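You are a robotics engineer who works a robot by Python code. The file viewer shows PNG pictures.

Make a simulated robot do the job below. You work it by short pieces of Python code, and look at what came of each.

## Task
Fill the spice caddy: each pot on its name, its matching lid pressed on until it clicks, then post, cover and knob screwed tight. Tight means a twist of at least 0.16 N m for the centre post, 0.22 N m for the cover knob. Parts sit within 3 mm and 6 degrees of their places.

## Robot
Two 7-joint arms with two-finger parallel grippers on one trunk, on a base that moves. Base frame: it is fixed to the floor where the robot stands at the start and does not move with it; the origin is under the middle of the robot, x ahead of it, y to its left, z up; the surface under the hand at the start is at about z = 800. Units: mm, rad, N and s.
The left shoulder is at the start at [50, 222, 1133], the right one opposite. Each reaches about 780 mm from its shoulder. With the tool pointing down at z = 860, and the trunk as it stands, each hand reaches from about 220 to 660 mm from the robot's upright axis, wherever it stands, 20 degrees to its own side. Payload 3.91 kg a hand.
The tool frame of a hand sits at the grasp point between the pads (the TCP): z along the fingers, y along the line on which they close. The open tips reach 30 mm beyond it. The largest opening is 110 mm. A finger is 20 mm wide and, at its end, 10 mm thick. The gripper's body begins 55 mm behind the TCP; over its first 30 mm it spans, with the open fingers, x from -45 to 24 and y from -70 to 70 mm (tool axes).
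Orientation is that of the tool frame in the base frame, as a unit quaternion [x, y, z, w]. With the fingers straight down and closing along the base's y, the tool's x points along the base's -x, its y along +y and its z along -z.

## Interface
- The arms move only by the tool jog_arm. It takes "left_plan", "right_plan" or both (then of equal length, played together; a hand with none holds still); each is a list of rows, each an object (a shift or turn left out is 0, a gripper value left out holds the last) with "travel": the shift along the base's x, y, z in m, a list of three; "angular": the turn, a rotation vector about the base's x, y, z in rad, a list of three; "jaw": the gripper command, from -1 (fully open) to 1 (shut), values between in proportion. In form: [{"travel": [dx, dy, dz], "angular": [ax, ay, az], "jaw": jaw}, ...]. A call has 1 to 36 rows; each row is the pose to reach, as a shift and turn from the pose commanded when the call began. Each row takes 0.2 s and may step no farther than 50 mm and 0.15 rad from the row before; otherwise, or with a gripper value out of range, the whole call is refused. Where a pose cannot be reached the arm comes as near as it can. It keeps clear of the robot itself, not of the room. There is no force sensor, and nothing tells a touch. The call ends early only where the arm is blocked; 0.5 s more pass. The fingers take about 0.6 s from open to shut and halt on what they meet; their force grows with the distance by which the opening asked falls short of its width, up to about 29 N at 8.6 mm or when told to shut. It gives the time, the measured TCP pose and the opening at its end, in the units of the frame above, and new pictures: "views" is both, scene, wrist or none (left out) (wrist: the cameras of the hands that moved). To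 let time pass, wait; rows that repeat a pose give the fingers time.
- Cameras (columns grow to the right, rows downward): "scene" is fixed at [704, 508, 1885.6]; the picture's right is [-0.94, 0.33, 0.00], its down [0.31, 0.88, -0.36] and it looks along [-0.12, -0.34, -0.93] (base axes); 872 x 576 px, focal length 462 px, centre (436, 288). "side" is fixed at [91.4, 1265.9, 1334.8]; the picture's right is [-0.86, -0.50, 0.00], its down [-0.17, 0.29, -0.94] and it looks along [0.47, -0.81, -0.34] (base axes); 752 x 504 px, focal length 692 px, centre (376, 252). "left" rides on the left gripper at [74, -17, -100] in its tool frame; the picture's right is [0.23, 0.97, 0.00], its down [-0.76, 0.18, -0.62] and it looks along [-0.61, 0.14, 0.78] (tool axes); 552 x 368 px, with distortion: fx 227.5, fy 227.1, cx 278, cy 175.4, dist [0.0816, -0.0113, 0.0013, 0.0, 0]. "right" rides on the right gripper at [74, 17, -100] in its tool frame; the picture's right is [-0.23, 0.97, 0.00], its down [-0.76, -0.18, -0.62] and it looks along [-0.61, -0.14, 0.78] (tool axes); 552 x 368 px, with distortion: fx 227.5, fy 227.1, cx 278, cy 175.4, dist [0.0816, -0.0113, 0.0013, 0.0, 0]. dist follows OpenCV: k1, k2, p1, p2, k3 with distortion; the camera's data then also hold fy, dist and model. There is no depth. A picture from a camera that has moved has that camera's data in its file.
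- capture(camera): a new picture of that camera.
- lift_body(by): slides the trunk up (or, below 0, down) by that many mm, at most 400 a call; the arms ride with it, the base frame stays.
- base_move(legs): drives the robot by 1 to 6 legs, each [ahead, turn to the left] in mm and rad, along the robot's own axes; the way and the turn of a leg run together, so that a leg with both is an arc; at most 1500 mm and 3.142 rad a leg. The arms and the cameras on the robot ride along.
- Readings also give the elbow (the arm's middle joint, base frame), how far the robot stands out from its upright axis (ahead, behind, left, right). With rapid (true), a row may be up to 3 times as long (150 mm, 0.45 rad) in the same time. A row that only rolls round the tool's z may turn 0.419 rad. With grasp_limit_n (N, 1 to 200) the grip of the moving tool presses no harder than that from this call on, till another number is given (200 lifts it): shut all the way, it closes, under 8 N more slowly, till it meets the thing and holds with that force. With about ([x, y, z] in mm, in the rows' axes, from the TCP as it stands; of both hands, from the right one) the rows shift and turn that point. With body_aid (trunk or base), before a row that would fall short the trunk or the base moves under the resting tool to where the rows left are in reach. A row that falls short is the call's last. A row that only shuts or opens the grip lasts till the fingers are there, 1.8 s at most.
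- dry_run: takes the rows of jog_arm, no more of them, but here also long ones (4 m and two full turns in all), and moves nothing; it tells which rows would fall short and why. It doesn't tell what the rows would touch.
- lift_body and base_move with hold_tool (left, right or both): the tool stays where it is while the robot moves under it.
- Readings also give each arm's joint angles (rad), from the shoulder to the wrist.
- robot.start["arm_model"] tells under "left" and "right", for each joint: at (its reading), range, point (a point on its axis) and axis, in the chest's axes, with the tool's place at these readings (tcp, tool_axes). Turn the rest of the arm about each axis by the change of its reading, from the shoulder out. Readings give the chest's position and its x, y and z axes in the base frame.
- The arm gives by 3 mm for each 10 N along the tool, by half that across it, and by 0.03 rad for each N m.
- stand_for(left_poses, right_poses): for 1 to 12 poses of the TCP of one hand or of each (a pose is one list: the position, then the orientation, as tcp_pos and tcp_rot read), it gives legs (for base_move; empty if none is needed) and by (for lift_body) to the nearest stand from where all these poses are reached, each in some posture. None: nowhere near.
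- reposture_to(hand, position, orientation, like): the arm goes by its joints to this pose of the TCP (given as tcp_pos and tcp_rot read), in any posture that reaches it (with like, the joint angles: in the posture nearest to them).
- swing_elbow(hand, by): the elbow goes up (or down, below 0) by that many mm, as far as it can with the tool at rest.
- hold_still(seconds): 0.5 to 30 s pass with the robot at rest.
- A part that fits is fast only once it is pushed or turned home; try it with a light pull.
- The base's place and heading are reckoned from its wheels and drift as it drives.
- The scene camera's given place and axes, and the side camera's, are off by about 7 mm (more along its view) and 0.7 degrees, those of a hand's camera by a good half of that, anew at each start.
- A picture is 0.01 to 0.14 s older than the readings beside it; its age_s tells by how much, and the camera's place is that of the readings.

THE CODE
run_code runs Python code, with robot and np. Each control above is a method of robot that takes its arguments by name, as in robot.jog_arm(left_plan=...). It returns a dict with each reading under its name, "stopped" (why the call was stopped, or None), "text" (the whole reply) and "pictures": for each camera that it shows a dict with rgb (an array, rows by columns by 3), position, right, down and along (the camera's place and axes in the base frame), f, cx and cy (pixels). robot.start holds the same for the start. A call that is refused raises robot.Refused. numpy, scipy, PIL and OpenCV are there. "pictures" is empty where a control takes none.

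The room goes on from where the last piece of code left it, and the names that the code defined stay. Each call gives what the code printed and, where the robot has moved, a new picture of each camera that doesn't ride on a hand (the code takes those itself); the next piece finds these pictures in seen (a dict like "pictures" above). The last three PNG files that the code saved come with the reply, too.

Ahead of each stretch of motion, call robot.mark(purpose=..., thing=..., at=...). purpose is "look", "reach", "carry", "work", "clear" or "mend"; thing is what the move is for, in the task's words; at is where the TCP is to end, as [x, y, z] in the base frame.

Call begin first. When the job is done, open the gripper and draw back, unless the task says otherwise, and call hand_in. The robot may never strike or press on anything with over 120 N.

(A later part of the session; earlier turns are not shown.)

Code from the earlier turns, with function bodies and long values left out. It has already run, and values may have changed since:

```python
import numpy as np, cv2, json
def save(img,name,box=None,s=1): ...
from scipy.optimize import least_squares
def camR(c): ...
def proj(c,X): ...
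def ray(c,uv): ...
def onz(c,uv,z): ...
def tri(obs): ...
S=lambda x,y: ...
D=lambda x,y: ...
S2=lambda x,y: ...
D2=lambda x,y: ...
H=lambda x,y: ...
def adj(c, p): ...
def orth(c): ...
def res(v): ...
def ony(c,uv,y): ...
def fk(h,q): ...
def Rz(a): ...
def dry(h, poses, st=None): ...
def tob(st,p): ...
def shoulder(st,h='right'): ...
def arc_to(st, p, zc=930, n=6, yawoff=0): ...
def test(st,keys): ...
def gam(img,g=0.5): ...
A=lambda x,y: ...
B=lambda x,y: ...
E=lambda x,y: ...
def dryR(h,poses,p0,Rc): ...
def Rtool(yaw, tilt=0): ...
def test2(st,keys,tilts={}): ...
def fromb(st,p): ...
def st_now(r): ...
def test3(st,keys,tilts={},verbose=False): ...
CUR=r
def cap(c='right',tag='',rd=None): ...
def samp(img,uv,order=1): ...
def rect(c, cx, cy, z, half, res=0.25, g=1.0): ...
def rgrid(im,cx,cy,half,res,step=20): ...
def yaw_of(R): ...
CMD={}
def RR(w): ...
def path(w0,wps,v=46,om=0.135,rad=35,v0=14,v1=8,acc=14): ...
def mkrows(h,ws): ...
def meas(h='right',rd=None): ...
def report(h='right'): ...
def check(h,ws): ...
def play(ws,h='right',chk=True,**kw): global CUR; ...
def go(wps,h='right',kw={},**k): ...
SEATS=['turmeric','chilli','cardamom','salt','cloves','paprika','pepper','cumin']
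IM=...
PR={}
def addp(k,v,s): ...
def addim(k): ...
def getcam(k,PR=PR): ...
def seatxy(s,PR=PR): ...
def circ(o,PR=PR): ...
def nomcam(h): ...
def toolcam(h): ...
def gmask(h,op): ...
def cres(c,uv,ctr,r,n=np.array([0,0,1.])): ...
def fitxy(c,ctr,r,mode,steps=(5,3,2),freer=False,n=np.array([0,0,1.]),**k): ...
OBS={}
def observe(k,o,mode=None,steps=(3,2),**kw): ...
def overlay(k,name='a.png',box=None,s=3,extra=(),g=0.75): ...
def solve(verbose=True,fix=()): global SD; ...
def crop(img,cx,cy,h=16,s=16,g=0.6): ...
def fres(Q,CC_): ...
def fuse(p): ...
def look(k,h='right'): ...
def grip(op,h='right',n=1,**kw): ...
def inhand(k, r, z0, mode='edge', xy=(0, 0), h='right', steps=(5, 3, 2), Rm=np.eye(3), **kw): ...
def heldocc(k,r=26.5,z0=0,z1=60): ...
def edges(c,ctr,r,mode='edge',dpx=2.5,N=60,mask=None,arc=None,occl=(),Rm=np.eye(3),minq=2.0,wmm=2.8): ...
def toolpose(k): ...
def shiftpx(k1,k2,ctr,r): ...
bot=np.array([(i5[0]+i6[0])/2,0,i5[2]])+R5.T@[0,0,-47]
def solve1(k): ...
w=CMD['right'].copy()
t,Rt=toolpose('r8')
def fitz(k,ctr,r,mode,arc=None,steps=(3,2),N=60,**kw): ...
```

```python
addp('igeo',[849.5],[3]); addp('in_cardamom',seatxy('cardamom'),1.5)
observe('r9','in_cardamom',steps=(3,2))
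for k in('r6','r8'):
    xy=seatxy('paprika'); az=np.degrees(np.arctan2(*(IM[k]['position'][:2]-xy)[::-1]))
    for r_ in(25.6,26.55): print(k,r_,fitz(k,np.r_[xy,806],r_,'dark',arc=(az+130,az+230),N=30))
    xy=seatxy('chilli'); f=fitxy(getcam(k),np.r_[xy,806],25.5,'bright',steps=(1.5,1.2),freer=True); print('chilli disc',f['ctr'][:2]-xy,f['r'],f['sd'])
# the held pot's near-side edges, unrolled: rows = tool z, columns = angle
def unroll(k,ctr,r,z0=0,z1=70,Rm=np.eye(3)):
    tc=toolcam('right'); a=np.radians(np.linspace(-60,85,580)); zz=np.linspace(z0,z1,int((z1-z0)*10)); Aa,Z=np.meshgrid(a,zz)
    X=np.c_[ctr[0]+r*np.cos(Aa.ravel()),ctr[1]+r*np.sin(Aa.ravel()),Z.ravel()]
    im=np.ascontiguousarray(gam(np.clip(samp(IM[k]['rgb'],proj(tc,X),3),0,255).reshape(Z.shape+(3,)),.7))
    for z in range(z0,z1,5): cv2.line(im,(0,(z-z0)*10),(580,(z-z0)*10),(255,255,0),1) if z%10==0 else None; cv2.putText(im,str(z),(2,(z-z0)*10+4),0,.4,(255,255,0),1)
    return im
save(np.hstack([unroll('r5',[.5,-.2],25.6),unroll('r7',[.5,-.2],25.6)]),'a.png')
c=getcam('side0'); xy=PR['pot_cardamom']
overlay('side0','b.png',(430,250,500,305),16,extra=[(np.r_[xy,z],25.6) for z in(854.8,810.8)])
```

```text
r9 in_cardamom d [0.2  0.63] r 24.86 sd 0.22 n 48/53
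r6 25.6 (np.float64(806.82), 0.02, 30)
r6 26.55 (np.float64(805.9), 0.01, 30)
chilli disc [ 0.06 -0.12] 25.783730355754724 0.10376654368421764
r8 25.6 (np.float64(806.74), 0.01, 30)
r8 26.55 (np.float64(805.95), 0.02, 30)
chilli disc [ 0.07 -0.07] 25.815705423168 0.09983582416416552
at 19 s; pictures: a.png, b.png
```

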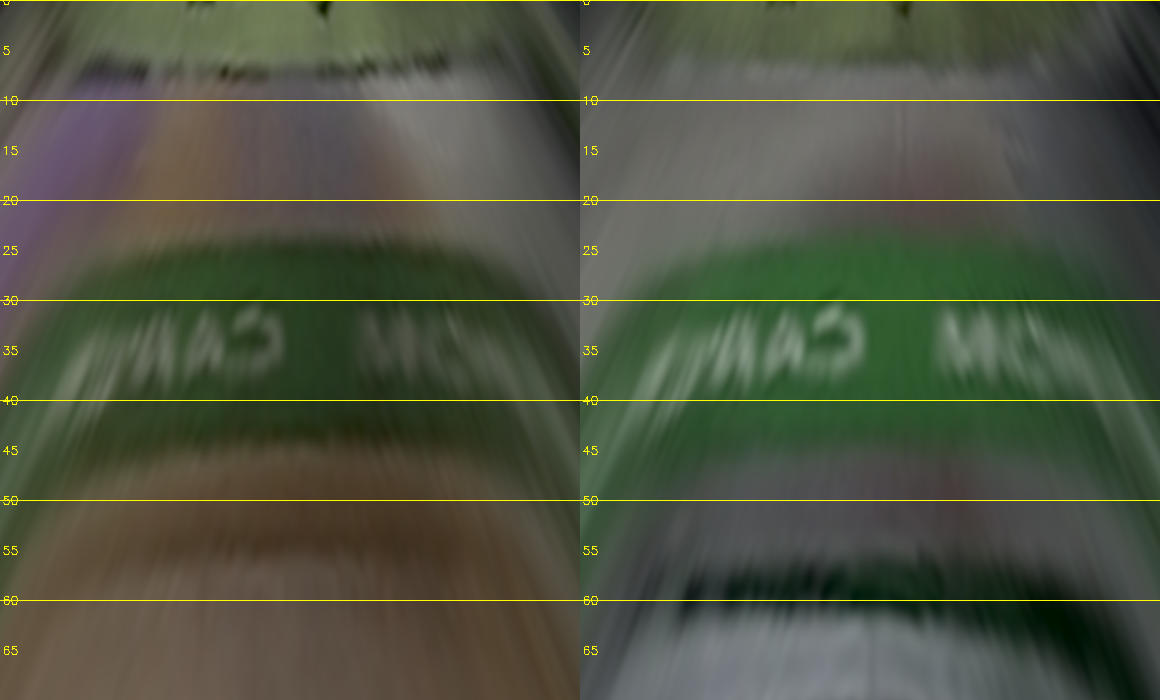

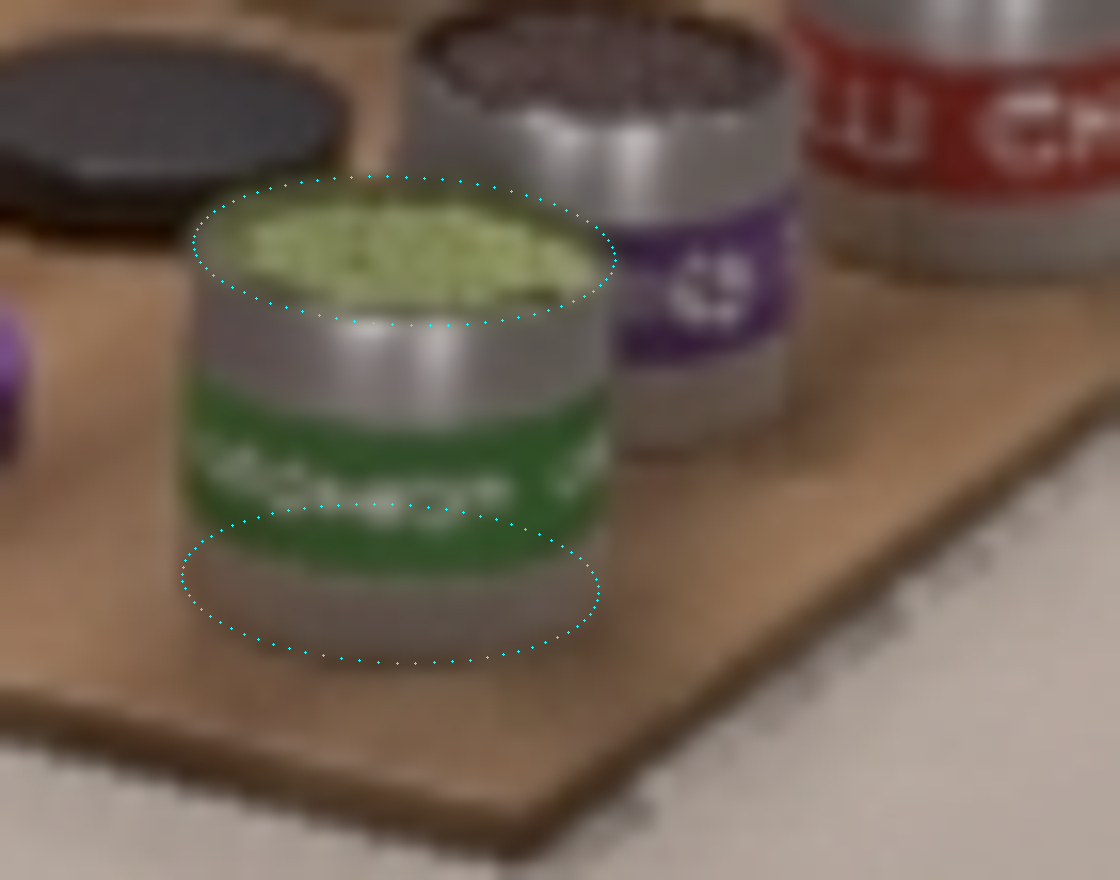

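```python
def path(w0,wps,v=47,om=0.14,rad=22,v0=10,v1=6,acc=15,alat=26):
    W=[np.array(w0,float)]+[np.array(w,float) for w in wps]; rads=rad if hasattr(rad,'__len__') else [rad]*len(wps)
    def ln(a,b): return max(np.linalg.norm(a[:3]-b[:3]),np.radians(np.hypot(a[3]-b[3],a[4]-b[4]))*v/om,1e-6)
    pts=[W[0]]; vm=[v]
    for i in range(1,len(W)):
        a=pts[-1]
        if i<len(W)-1:
            l0,l1=ln(W[i-1],W[i]),ln(W[i],W[i+1]); r0=min(rads[i-1],l0*(0.5 if i>1 else .8),ln(a,W[i])*.999); r1=min(rads[i-1],l1*(0.5 if i<len(W)-2 else .8))
            b=W[i]+(W[i-1]-W[i])*r0/l0; c=W[i]+(W[i+1]-W[i])*r1/l1
            d0=(W[i]-W[i-1])[:3]/l0; d1=(W[i+1]-W[i])[:3]/l1; vc=min(v,np.sqrt(alat*(r0+r1)/2*1.3/max(1e-3,np.linalg.norm(d1-d0))))
            pts+= [a+(b-a)*s for s in np.linspace(0,1,80)[1:]]; vm+=[v]*79
            pts+= [(1-s)**2*b+2*s*(1-s)*W[i]+s*s*c for s in np.linspace(0,1,30)[1:]]; vm+=[vc]*29
        else: pts+= [a+(W[i]-a)*s for s in np.linspace(0,1,100)[1:]]; vm+=[v]*99
    pts=np.array(pts); ds=np.array([ln(pts[i],pts[i+1]) for i in range(len(pts)-1)]); vv=np.array(vm,float); vv[0]=min(v,v0); vv[-1]=min(v,v1)
    for i in range(len(ds)): vv[i+1]=min(vv[i+1],np.sqrt(vv[i]**2+2*acc*ds[i]))
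    for i in range(len(ds))[::-1]: vv[i]=min(vv[i],np.sqrt(vv[i+1]**2+2*acc*.75*ds[i]))
    t=np.r_[0,np.cumsum(2*ds/(vv[1:]+vv[:-1]))]; n=max(1,int(np.ceil(t[-1])))
    return [np.array([np.interp(x,t,pts[:,k]) for k in range(6)]) for x in np.linspace(0,t[-1],n+1)[1:]]
NI=[10]
def newk(): NI[0]+=1; return 'r%d'%NI[0]
ONBOARD=[k for k in PR if k[:4] in('pot_','lid_') and k!='pot_cardamom']; PLACED=['cardamom']; LIDDED=[]
def occls(skip=None):
    o=[(PR[q],26.8,810,855) for q in ONBOARD if q[:3]=='pot' and q!=skip]
    o+=[(seatxy(s),28.8 if s in LIDDED else 26.8,816,853 if s in LIDDED else 849.5) for s in PLACED if 'in_'+s!=skip]
    return o
def quiet(f,*a,**k):
    import io,contextlib
    with contextlib.redirect_stdout(io.StringIO()): return f(*a,**k)
def see_board(k,maxd=230,**kw):
    for o in ONBOARD:
        c=getcam(k); ctr=circ(o)[0]
        if np.linalg.norm(ctr[:2]-IM[k]['tcp'][:2])<maxd:
            f=quiet(observe,k,o,steps=(3.5,2),occl=occls(o),minq=3)
            if f is not None:
                bad=f['n']<30 or f['sd']>0.5 or abs(f['r']-circ(o)[1])>0.5
                print(k,o,'d',f['ctr'][:2]-ctr[:2],'r %.2f sd %.2f n %d/%d'%(f['r'],f['sd'],f['n'],f['nall']),'DROPPED' if bad else '')
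                if bad: OBS.pop((k,o))
def reach(o,yaw,z,op,tilt=0,zc=905,via=(),thing=None,xy=None,dry=False):
    xy=PR[o][:2] if xy is None else xy; w=CMD['right']
    tgt=np.r_[xy,z]; 
    if tilt: tgt=np.r_[xy,z-20]-20*Rtool(np.radians(yaw),np.radians(tilt))[:,2]
    wps=[[w[0],w[1],zc,w[3],w[4],w[5]]]; L=[w[:2]]+[np.array(q) for q in via]+[tgt[:2]]; s=np.cumsum([np.linalg.norm(L[i+1]-L[i]) for i in range(len(L)-1)]); s/=s[-1]
    for q,f in zip(L[1:],s): wps.append([q[0],q[1],zc,w[3]+(yaw-w[3])*f,w[4]+(tilt-w[4])*f,w[5]+(op-w[5])*f])
    wps.append([*tgt,yaw,tilt,op]); ws=path(w,wps,rad=[22]+[200]*len(via)+[22,22])
    if dry: print(len(ws),check('right',ws[:36])); return ws
    robot.mark(purpose='reach',thing=thing or (o[4:]+' '+o[:3]),at=[float(v) for v in tgt])
    return play(ws)
solve(False)
reach('pot_cloves',24,866,66)
k=newk(); look(k); see_board(k); solve(['pot_cloves','pgeo','lgeo','he_right'])
t,Rt=toolpose(k); print('pot in tool frame',Rt.T@(circ('pot_cloves')[0]-t)); overlay(k,'a.png',(0,0,552,240),3)
```

```text
right t 23.1 cmd [608.22  19.67 866.    24.     0.    66.  ] meas [607.8  23.6 885.1] err [-0.42  3.93 19.1 ] rot err mrad [ 60.16 -13.78   2.19] open 65.5
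   q [1.162, 2.15, -1.611, 2.361, 1.464, -1.086, 0.782] elbow [496.4, -224.7, 1191.7] chest [142.2, 117.1, 1136.1] stopped None
r11 tcp [607.68  24.55 884.14] dt [-0.24  1.91 -1.92] rot err mrad [ 58.86 -12.76   1.82]
r11 pot_cumin d [ 0.36 -1.45] r 24.40 sd 0.27 n 55/58 
r11 pot_chilli d [ 0.24 -1.47] r 24.50 sd 0.15 n 57/60 
r11 lid_yellow d [0.6  0.12] r 27.83 sd 0.19 n 20/20 DROPPED
r11 lid_black d [0.45 0.18] r 27.80 sd 0.18 n 16/16 DROPPED
r11 lid_purple d [0.43 0.46] r 28.27 sd 0.28 n 33/36 
he_right [-0.67 -2.33 -2.09 -0.1  -0.25  0.03] +- [0.21 0.48 0.81 0.05 0.06 0.05]
pgeo [855.36  24.62] +- [0.93 0.08]
lgeo [821.75  27.77] +- [0.93 0.08]
pot_cloves [608.26  18.94] +- [0.69 0.83]
pot in tool frame [ 2.76 -6.69 28.6 ]
at 23 s; pictures: scene, side, a.png
```

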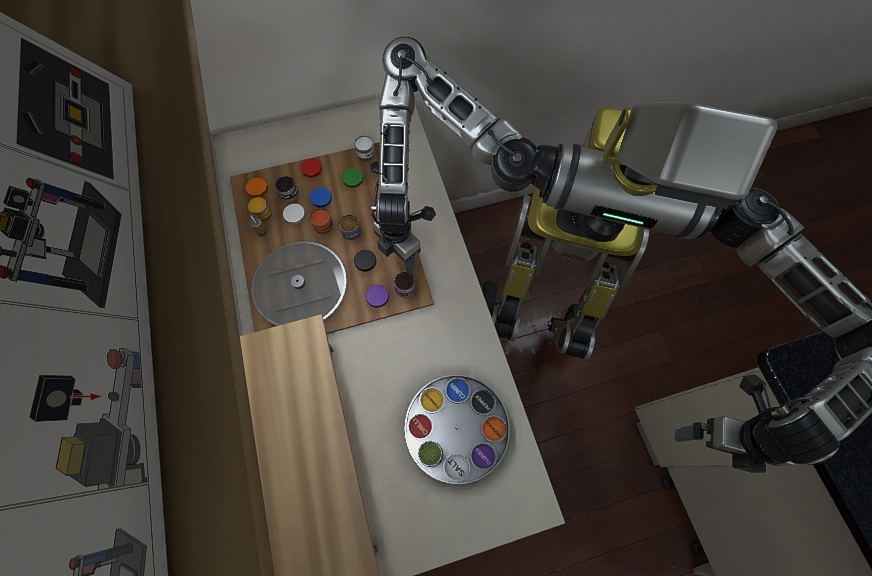

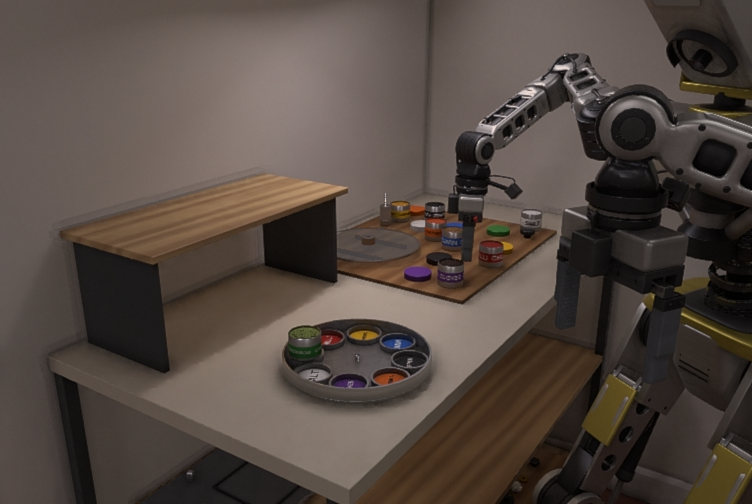

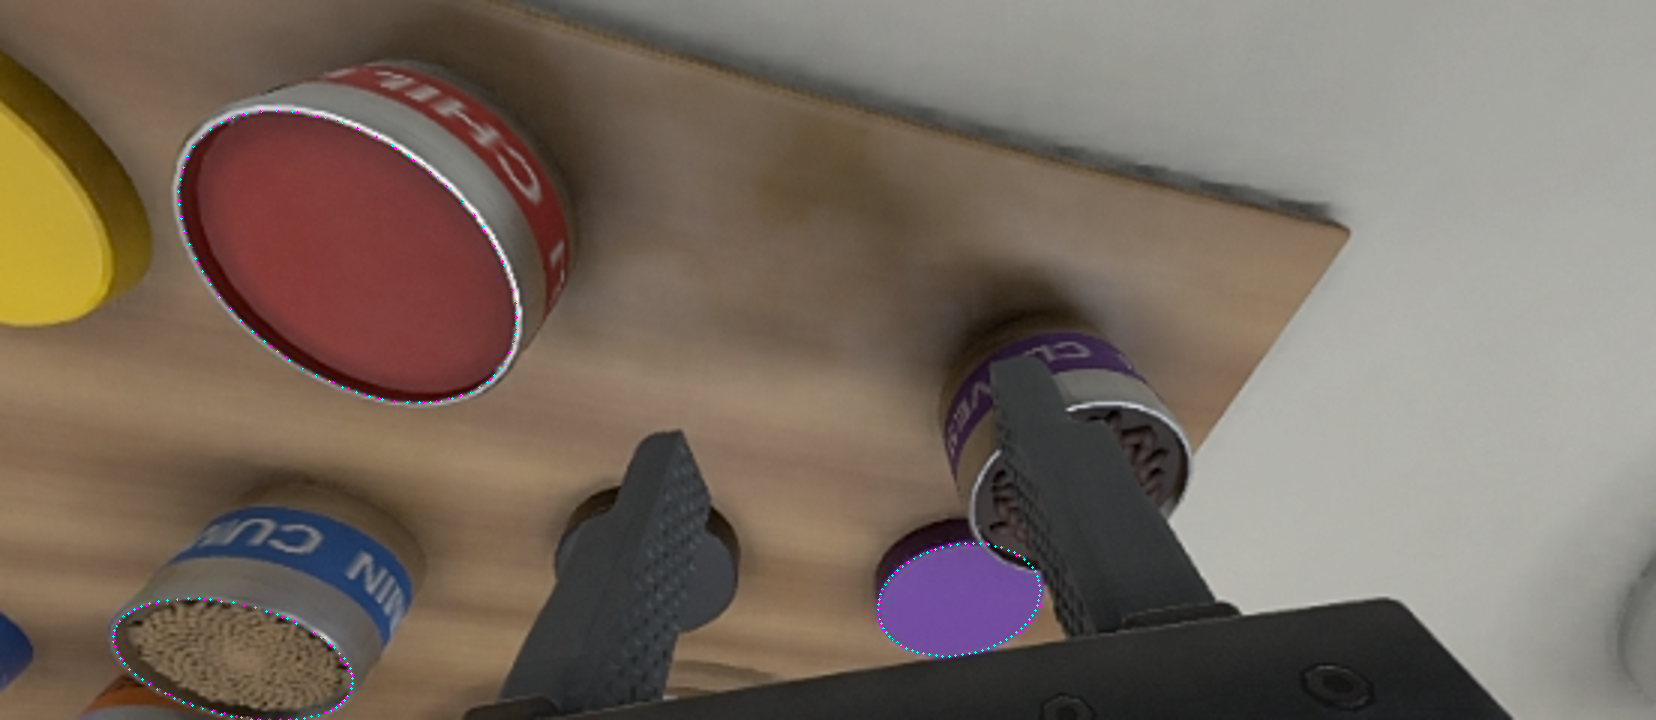

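```python
w0=np.array([683.99,479.28,859.5,114,0,62.]); wl=CMD['right'].copy()
ws=path(w0,[[w0[0],w0[1],905,114,0,62],[wl[0],wl[1],905,24,0,66],wl],rad=[22,22,22])
for w in ws: print(w)
print(CUR['text'])
save(gam(seen['side']['rgb'],.7),'a.png',(420,190,520,305),10); save(gam(seen['scene']['rgb'],.7),'b.png',(350,200,450,320),9)
```

```text
[683.99 479.28 876.47 114.     0.    62.  ]
[683.26 474.84 899.08 113.13   0.    62.04]
[679.99 454.99 905.   109.24   0.    62.21]
[675.14 425.63 905.   103.49   0.    62.47]
[668.67 386.38 905.    95.81   0.    62.81]
[662.06 346.29 905.    87.96   0.    63.16]
[655.46 306.2  905.    80.11   0.    63.51]
[648.85 266.11 905.    72.26   0.    63.86]
[642.24 226.03 905.    64.41   0.    64.2 ]
[635.63 185.94 905.    56.56   0.    64.55]
[629.02 145.85 905.    48.71   0.    64.9 ]
[622.41 105.77 905.    40.86   0.    65.25]
[616.43  69.47 905.    33.75   0.    65.57]
[611.98  42.51 905.    28.47   0.    65.8 ]
[608.79  23.18 897.78  24.69   0.    65.97]
[608.22  19.67 877.26  24.     0.    66.  ]
[608.22  19.67 866.    24.     0.    66.  ]
time: 23.1
left_tcp_pos: [199.5, 636.6, 1049.6]
left_tcp_rot: [-0.468, 0.884, 0.0, 0.002]
left_opening: 110.2
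left_joint angles: [1.63, 0.846, -1.311, 1.656, -1.503, 1.871, -2.316]
left_elbow: [-67.5, 576.7, 1151.8]
right_tcp_pos: [607.8, 23.6, 885.1]
right_tcp_rot: [-0.209, 0.978, 0.028, 0.013]
right_opening: 65.5
right_joint angles: [1.162, 2.15, -1.611, 2.361, 1.464, -1.086, 0.782]
right_elbow: [496.4, -224.7, 1191.7]
right joints allow a turn about the tool's z of: [2.094, -3.84]
trunk travel left (down, up): [-375.0, 107.0]
robot x, y, heading: [144.6, 116.5, 0.974]
stands out: [509.0, 293.0, 503.0, 537.0]
chest position: [142.2, 117.1, 1136.1]
chest axes: [[0.5621, 0.8271, 0.0017], [-0.8271, 0.5621, -0.0026], [-0.0031, 0.0001, 1.0]]
at 23 s; pictures: a.png, b.png
```

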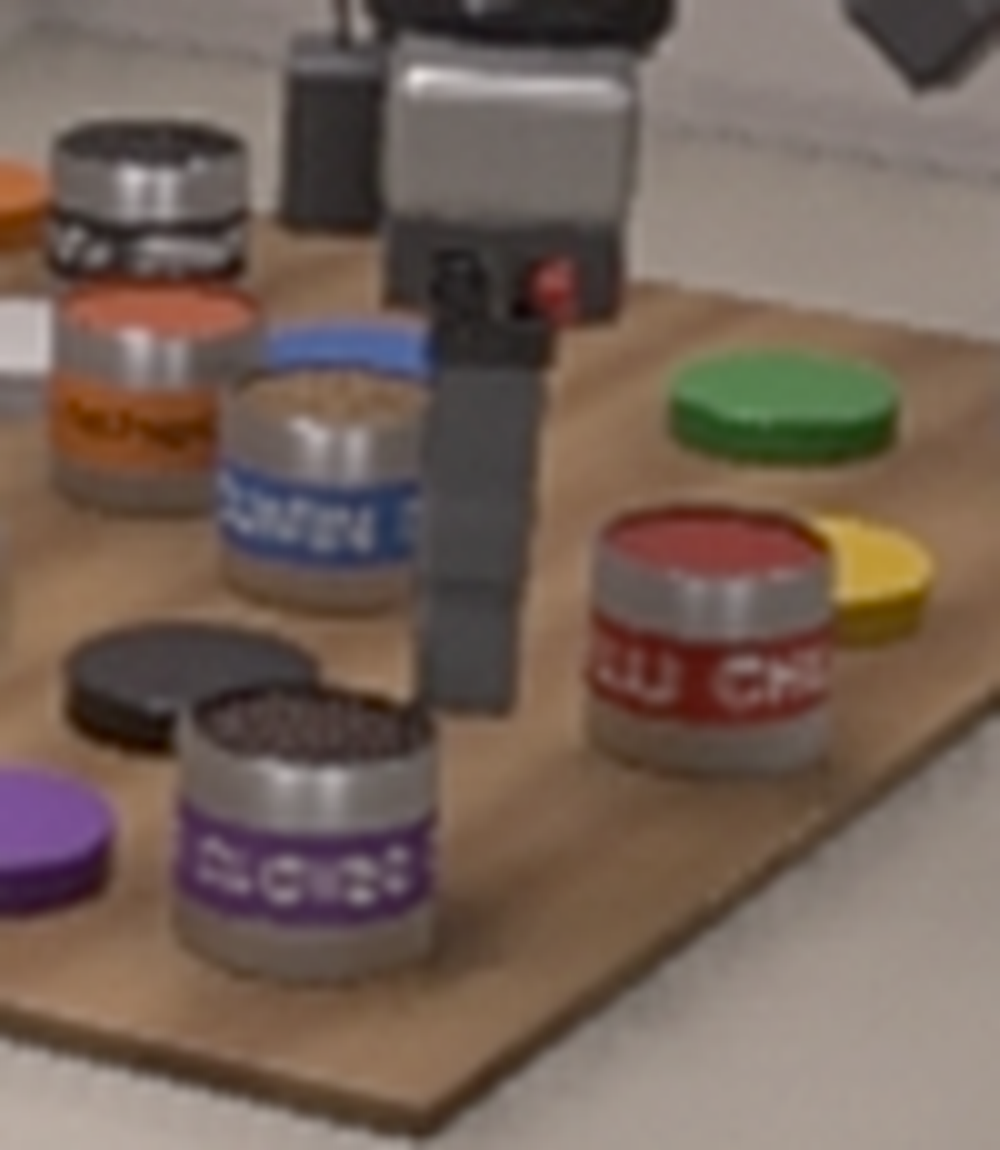

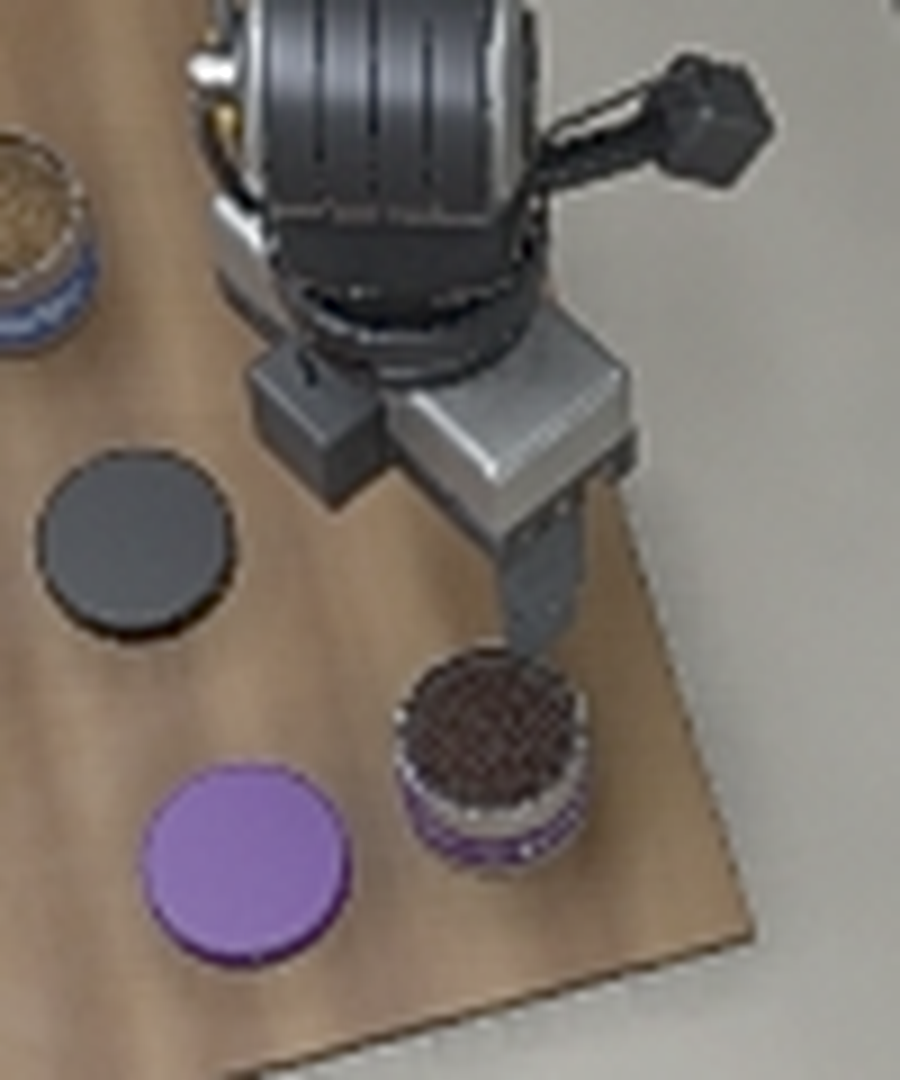

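```python
for kk in list(OBS):
    if kk[0]=='r11' and kk[1]=='pot_cloves': OBS.pop(kk)
# the old cloves place stays as a calibration point under its old name; the pot gets a new entry
ONBOARD.remove('pot_cloves'); addp('pot_cloves2',[612,82],10); ONBOARD.append('pot_cloves2')
f=fitxy(getcam('r11'),circ('pot_cloves2')[0],24.6,'edge',steps=(8,4,2),mask=gmask('right',70)); print(f['ctr'],f['n'],f['sd'])
f2=onz(getcam('scene0'),[(350+492/9,200+728/9)],855); print(f2)
x,y=f['ctr'][:2]
robot.mark(purpose='mend',thing='cloves pot',at=[x,y,905])
w=CMD['right'].copy()
go([[w[0],w[1],912,24,0,66],[x,y,912,24,0,66]],v=22,rad=10)
k=newk(); look(k); PR['pot_cloves2']=np.array([x,y]); see_board(k); solve(['pot_cloves2','pgeo','lgeo','he_right','pot_chilli'])
t,Rt=toolpose(k); print('pot in tool frame',Rt.T@(circ('pot_cloves2')[0]-t)); overlay(k,'a.png',(0,0,552,240),3)
```

```text
[615.65  85.76 855.36] 17 0.09673803957791947
[[614.9   83.99 855.  ]]
right t 25.0 cmd [615.65  85.76 912.    24.     0.    66.  ] meas [615.1  86.1 913.4] err [-0.55  0.34  1.4 ] rot err mrad [-1.96 -0.42  2.19] open 65.7
   q [1.15, 1.913, -1.356, 2.346, 1.539, -1.344, 1.004] elbow [553.7, -188.3, 1166.9] chest [145.0, 117.1, 1131.9] stopped None
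r12 tcp [614.85  86.77 913.19] dt [-0.5   1.35 -0.43] rot err mrad [ 0.04 -2.33  3.23]
r12 pot_cumin d [ 1.41 -0.09] r 24.58 sd 0.23 n 31/37 
r12 pot_chilli d [ 1.18 -0.01] r 24.50 sd 0.12 n 28/30 DROPPED
r12 lid_black d [ 1.61 -0.26] r 27.94 sd 0.38 n 50/51 
r12 lid_purple d [1.22 0.28] r 27.95 sd 0.26 n 48/48 
r12 pot_cloves2 d [-0.11 -3.1 ] r 24.58 sd 0.28 n 59/60 
he_right [-0.69 -2.32 -2.26 -0.09 -0.25  0.02] +- [0.2  0.48 0.76 0.05 0.06 0.05]
pgeo [855.59  24.58] +- [0.89 0.07]
lgeo [822.01  27.79] +- [0.89 0.07]
pot_chilli [589.3  -63.18] +- [0.39 0.43]
pot_cloves2 [614.79  82.37] +- [0.36 0.32]
pot in tool frame [ 1.43 -3.99 57.3 ]
at 25 s; pictures: scene, side, a.png
```

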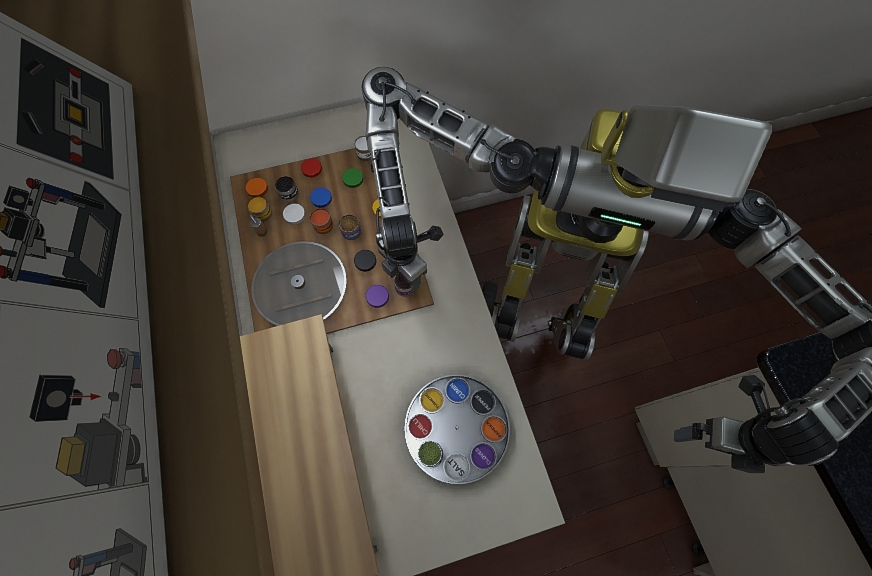

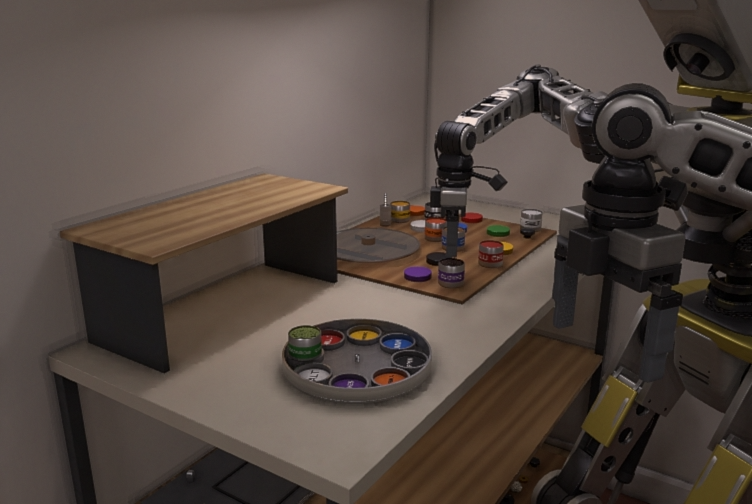

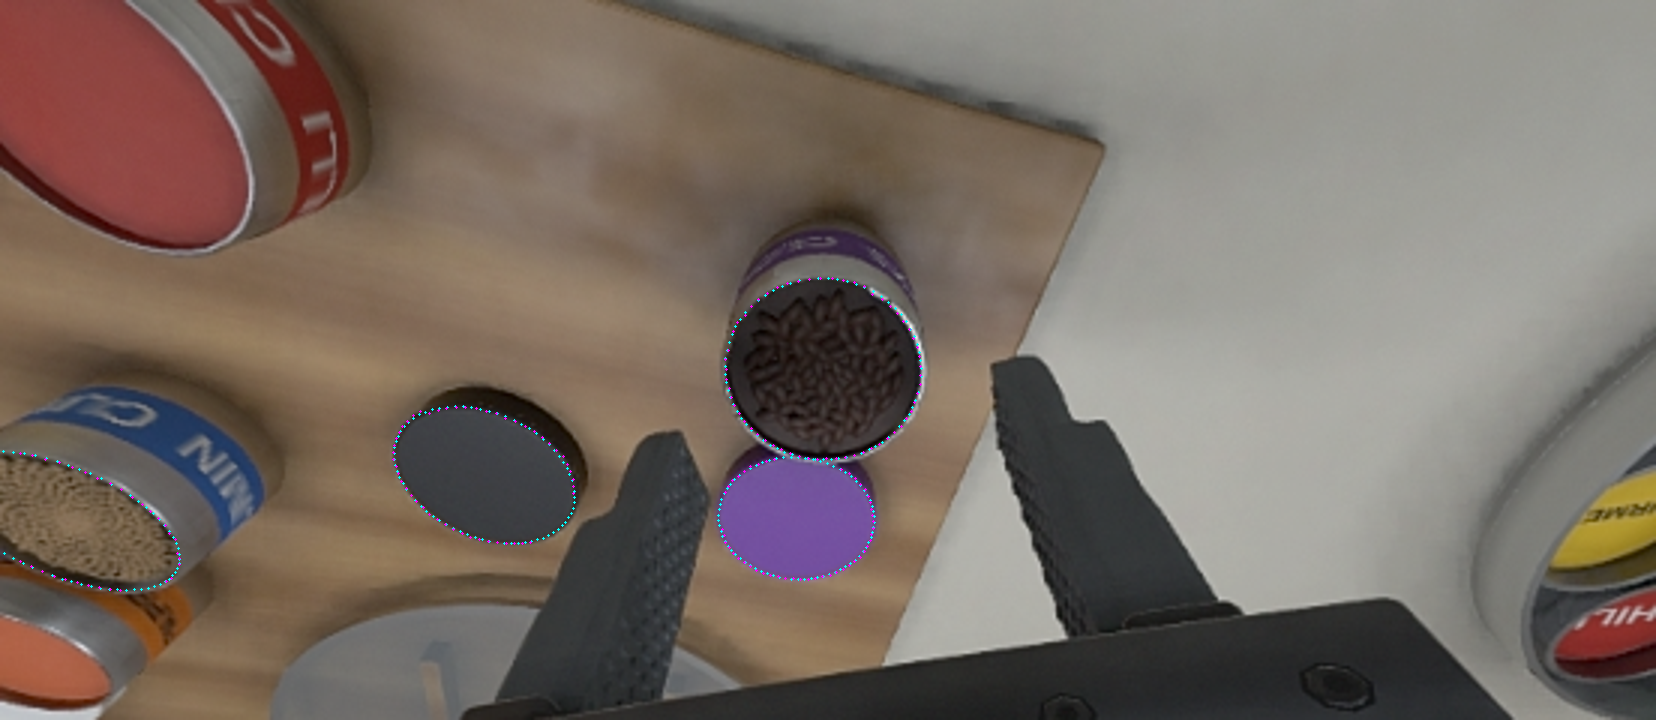

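```python
ST={}
def descend(o,z,k,op=None,v=20):
    t,Rt=toolpose(k); w=CMD['right'].copy(); err=t-w[:3]
    w[:2]=PR[o][:2]-0.6*err[:2]; w[2]=z
    if op: w[5]=op
    mid=w.copy(); mid[2]=CMD['right'][2]-12
    go([mid,w],v=v,rad=8)
    k=newk(); look(k); see_board(k); solve(False); t,Rt=toolpose(k); print('part in tool frame',Rt.T@(circ(o)[0]-t)); return k
def potin(k,top0):
    top=inhand(k,PR['pgeo'][1],top0[2],xy=top0[:2],steps=(3,2)); return top
def botx(k,bot,Rm=np.eye(3)):
    c=dict(toolcam('right'),rgb=IM[k]['rgb']); b=np.array(bot,float)
    for d in(2.5,1.5):
        uv=edges(c,b,26.0,'edge',dpx=d,N=30,arc=(-30,55),Rm=Rm,minq=1.5)
        if len(uv)<8: return None
        s=least_squares(lambda v:cres(c,uv,np.array(bot)+Rm@[v[0],0,0],26.0,Rm[:,2]),[0],loss='cauchy',f_scale=.3); b=np.array(bot)+Rm@[s.x[0],0,0]
    return round(s.x[0],2),round(float(np.median(abs(s.fun))),2),len(uv)
def take_pot(o):
    grip(36); ONBOARD.remove(o); k=newk(); look(k); t,Rt=toolpose(k)
    top=potin(k,Rt.T@(circ(o)[0]-t)); ST.update(k0=k,top=top,Rg=Rt,bot=top+Rt.T@[0,0,-44]); print('bottom in tool',ST['bot'],'bottom edge dx',botx(k,ST['bot']))
def carry(xy,yaw,zend,thing,zc=925,via=(),tilt=None,dry=False,zfinal=None,v=45):
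    w=CMD['right']; tilt=w[4] if tilt is None else tilt
    wps=[[w[0],w[1],zc,*w[3:]]]; L=[w[:2]]+[np.array(q) for q in via]+[np.array(xy)]; s=np.cumsum([np.linalg.norm(L[i+1]-L[i]) for i in range(len(L)-1)]); s/=s[-1]
    for q,f in zip(L[1:],s): wps.append([q[0],q[1],zc,w[3]+(yaw-w[3])*f,w[4]+(tilt-w[4])*f,w[5]])
    wps[-1][2]=zend
    ws=path(w,wps,rad=[20]+[200]*len(via)+[20],acc=12,v=v,v1=4)
    if dry: print(len(ws),check('right',ws[:36])); return ws
    robot.mark(purpose='carry',thing=thing,at=[float(xy[0]),float(xy[1]),zfinal or 861.])
    return play(ws)
def see_caddy(k,held=True,r=27.5,z0=0,z1=60,full=False):
    ho=heldocc(k,r,z0,z1) if held else []
    for s in SEATS:
        if s in PLACED:
            if s in LIDDED: continue
            f=quiet(observe,k,'in_'+s,steps=(3,2),occl=ho+occls('in_'+s),minq=3); o='in_'+s
            bad=f is not None and (f['n']<22 or f['sd']>0.45 or abs(f['r']-circ(o)[1])>0.5)
        else:
            if s=='salt': continue
            f=quiet(observe,k,'seat_'+s,occl=ho+occls()); o='seat_'+s
            bad=f is not None and (f['sd']>0.35 or abs(f['r']-circ(o)[1])>0.4)
        if f is not None:
            print(k,o,'d',f['ctr'][:2]-circ(o)[0][:2],'r %.2f sd %.2f n %d/%d'%(f['r'],f['sd'],f['n'],f['nall']),'DROPPED' if bad else '')
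            if bad: OBS.pop((k,o))
    solve(False) if full else None
    solve1(k)
def pot_offset(s,show=True):
    k=newk(); look(k); see_caddy(k); t,Rt=toolpose(k)
    try: print('slip px',shiftpx(ST['k0'],k,ST['top'],27))
    except Exception as e: print('ecc failed')
    top=potin(k,ST['top']); bot=ST['bot']+(top-ST['top'])*[.5,.5,0]; print('bottom edge dx',botx(k,bot))
    B=t+Rt@bot; d=seatxy(s)-B[:2]; print('bottom at',B,'d',d,'lean mrad',1000*(Rt@ST['Rg'].T@[0,0,1])[:2])
    if show: overlay(k,'a.png',(150,0,430,220),5,extra=[(B,26.0),(np.r_[seatxy(s),PR['cgeo'][1]],26.55)])
    ST.update(k=k,B=B,d=d); return d
robot.mark(purpose='reach',thing='cloves pot',at=[*map(float,PR['pot_cloves2']),866])
k=descend('pot_cloves2',866,'r12')
t,Rt=toolpose(k); assert np.abs((Rt.T@(circ('pot_cloves2')[0]-t))[:2]).max()<2
take_pot('pot_cloves2')
carry(seatxy('cloves'),24,918,'cloves pot')
pot_offset('cloves')
```

```text
right t 26.1 cmd [615.57  81.87 866.    24.     0.    66.  ] meas [616.   81.5 865.2] err [ 0.43 -0.37 -0.8 ] rot err mrad [-1.96 -0.42  2.19] open 65.7
   q [1.066, 1.874, -1.475, 2.311, 1.41, -1.187, 1.028] elbow [563.3, -181.2, 1166.3] chest [145.0, 117.1, 1131.9] stopped None
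r13 tcp [615.64  81.55 865.47] dt [-0.72  0.1   0.53] rot err mrad [-1.06 -2.01  2.68]
r13 pot_chilli d [ 0.3  -0.35] r 24.58 sd 0.15 n 12/13 DROPPED
r13 lid_black d [ 0.01 -0.2 ] r 28.21 sd 0.22 n 40/42 
r13 lid_purple d [-0.04 -0.52] r 27.86 sd 0.28 n 33/33 
r13 pot_cloves2 d [ 0.06 -0.56] r 24.53 sd 0.21 n 53/55 
part in tool frame [0.63 0.65 9.85]
right t 26.6 cmd [615.57  81.87 866.    24.     0.    36.  ] meas [616.3  81.7 865.2] err [ 0.73 -0.17 -0.8 ] rot err mrad [-1.96 -0.42  2.19] open 50.7
   q [1.066, 1.874, -1.475, 2.311, 1.41, -1.187, 1.028] elbow [563.3, -181.2, 1166.3] chest [145.1, 117.1, 1131.9] stopped None
r14 tcp [615.86  81.75 865.48] dt [-0.88  0.1   0.57] rot err mrad [-1.18 -2.44  2.86]
r14 in hand [ 0.97 -0.03  9.94] sd 0.18 n 64/64
bottom in tool [ 1.05  0.06 53.94] bottom edge dx (np.float64(-0.39), 0.13, 23)
right t 30.2 cmd [574.06 520.82 918.    24.     0.    36.  ] meas [573.1 521.3 919.2] err [-0.96  0.48  1.2 ] rot err mrad [-1.96 -0.42  2.19] open 50.7
   q [1.424, 0.297, -1.349, 0.993, 1.354, -1.642, 1.227] elbow [576.3, 230.3, 1094.2] chest [145.1, 117.2, 1131.8] stopped None
r15 tcp [572.83 521.32 918.57] dt [-0.55  0.03 -1.25] rot err mrad [-0.3  -2.06  4.79]
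r15 seat_turmeric d [-0.58  1.1 ] r 27.95 sd 0.16 n 59/59 
r15 seat_chilli d [-0.55  1.03] r 27.93 sd 0.13 n 42/42 
r15 seat_cloves d [-1.18  0.73] r 27.32 sd 0.14 n 23/26 DROPPED
r15 seat_paprika d [-0.8   0.75] r 27.85 sd 0.37 n 41/43 DROPPED
r15 seat_pepper d [-0.49  0.86] r 27.95 sd 0.26 n 29/33 
r15 seat_cumin d [-0.45  1.02] r 27.92 sd 0.17 n 55/56 
pose corr [-0.67  0.3  -0.13 -0.01 -0.03 -0.01]
slip px (0.804014787081709, array([0.39, 0.24], dtype=float32))
r15 in hand [0.7  0.31 9.92] sd 0.41 n 59/65
bottom edge dx (np.float64(-0.22), 0.12, 29)
bottom at [572.32 520.41 864.93] d [1.73 0.42] lean mrad [ 0.18 -0.34]
at 30 s; pictures: scene, side, a.png
```

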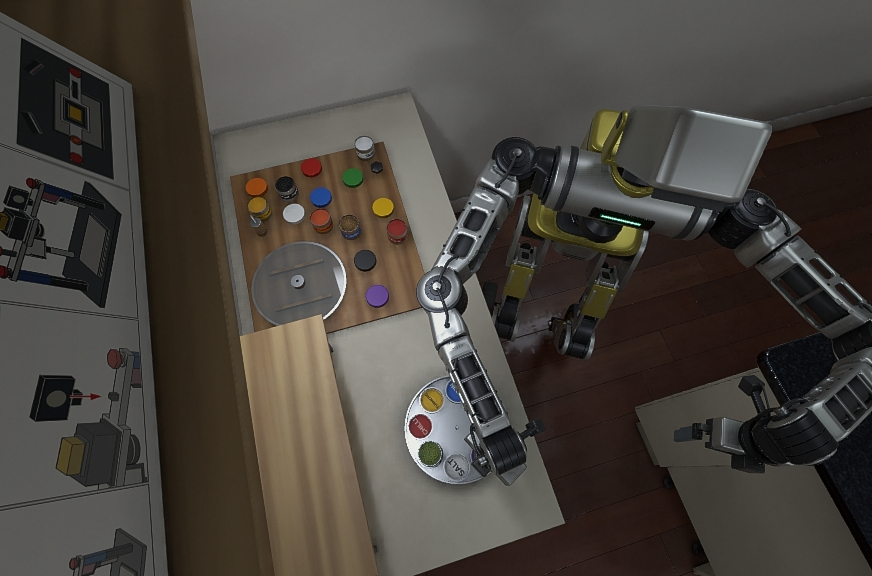

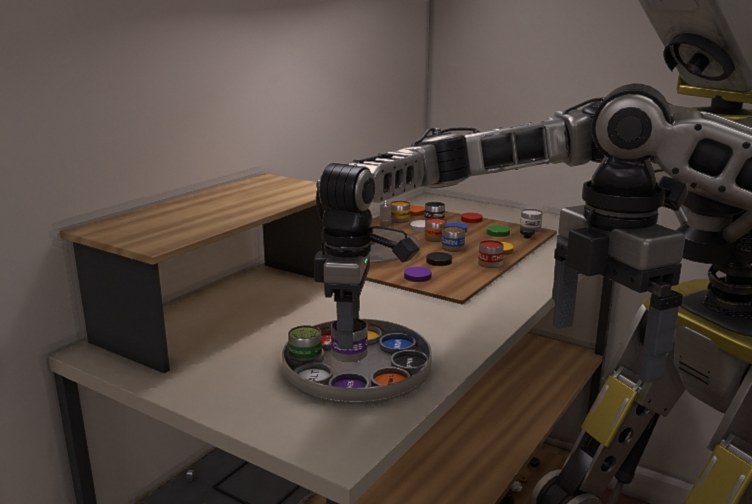

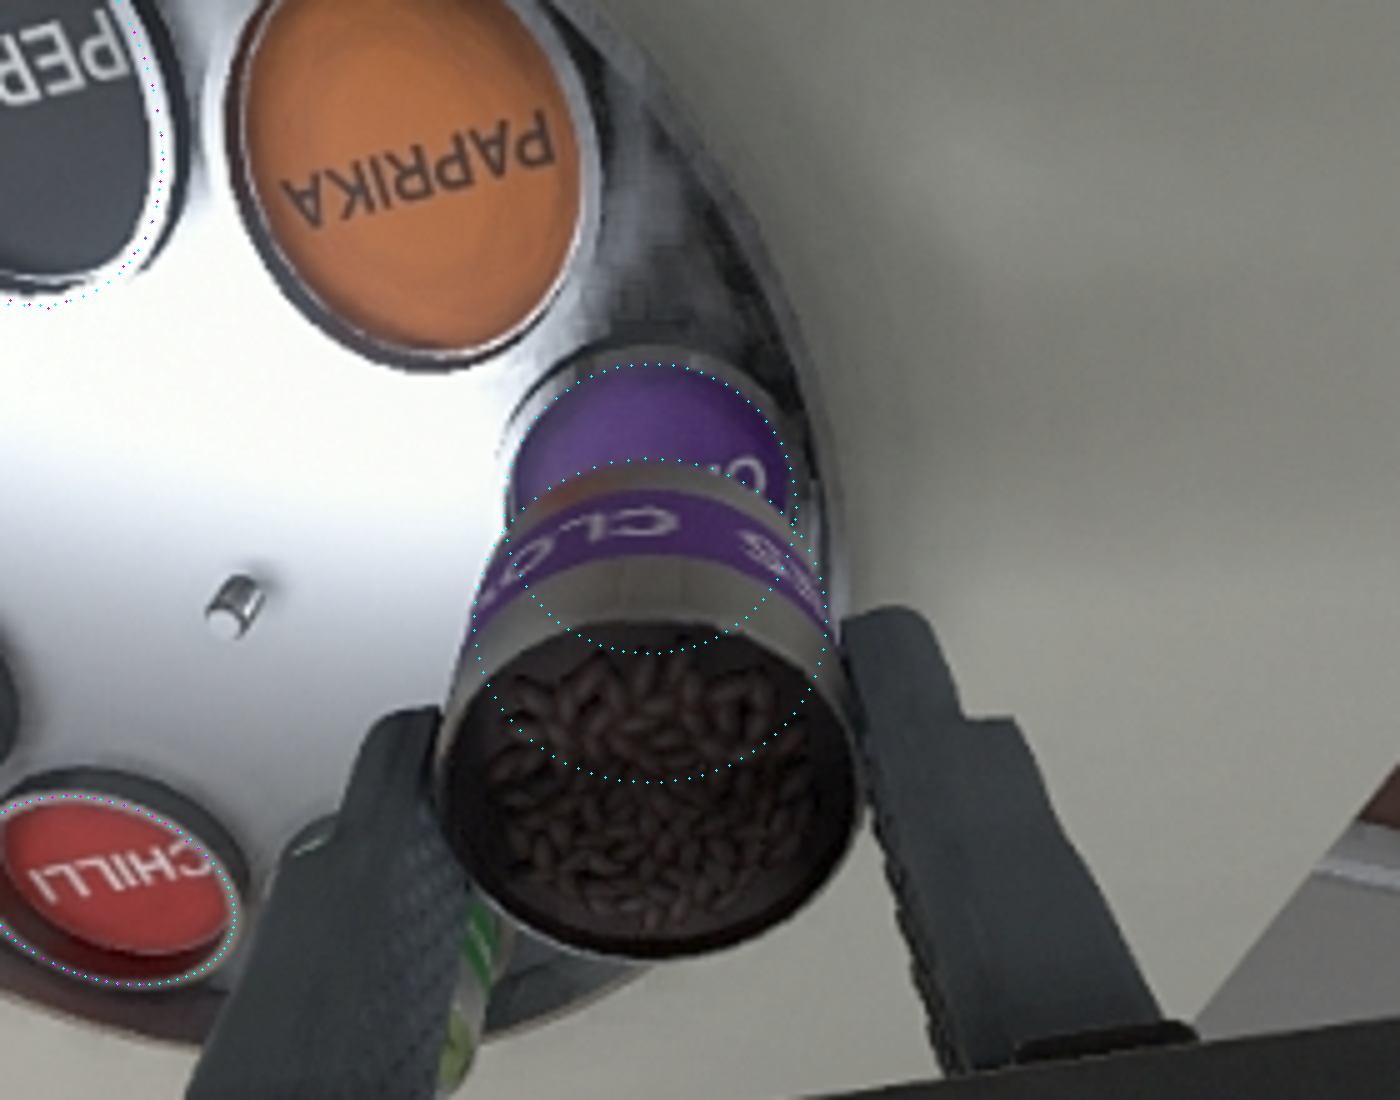

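```python
def lower_to(zb,gain=1.0,v=18,**k):
    w=CMD['right'].copy(); w[:2]+=gain*ST['d']; dz=zb-ST['B'][2]; mid=w.copy(); mid[2]+=max(dz*0.3,-12); w[2]+=dz
    go([mid,w],v=v,rad=5,v1=4,**k)
lower_to(820.5); pot_offset('cloves')
```

```text
right t 31.4 cmd [575.79 521.24 873.57  24.     0.    36.  ] meas [575.  521.5 873.2] err [-0.79  0.26 -0.37] rot err mrad [-1.96 -0.42  2.19] open 50.7
   q [1.347, 0.286, -1.363, 0.958, 1.312, -1.564, 1.204] elbow [571.0, 229.9, 1071.7] chest [145.1, 117.2, 1131.8] stopped None
r16 tcp [575.45 520.76 873.02] dt [ 0.89 -1.48 -0.35] rot err mrad [-0.91 -2.16  2.85]
r16 seat_turmeric d [0.19 0.49] r 27.95 sd 0.20 n 56/56 
r16 seat_chilli d [0.22 0.36] r 27.95 sd 0.06 n 42/42 
r16 seat_cloves d [0.3  0.28] r 27.93 sd 0.33 n 19/19 
r16 seat_paprika d [0.45 0.26] r 27.95 sd 0.50 n 33/40 DROPPED
r16 seat_pepper d [0.32 0.34] r 28.00 sd 0.21 n 28/30 
r16 seat_cumin d [0.35 0.4 ] r 27.96 sd 0.07 n 45/45 
pose corr [-0.24 -0.24 -0.29  0.   -0.01  0.01]
slip px (0.7636272176825575, array([0.03, 0.22], dtype=float32))
r16 in hand [ 1.01 -0.03  9.72] sd 0.26 n 64/64
bottom edge dx (np.float64(-0.31), 0.07, 25)
bottom at [574.24 520.   819.15] d [-0.19  0.83] lean mrad [ 0.32 -0.17]
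at 31 s; pictures: scene, side, a.png
```

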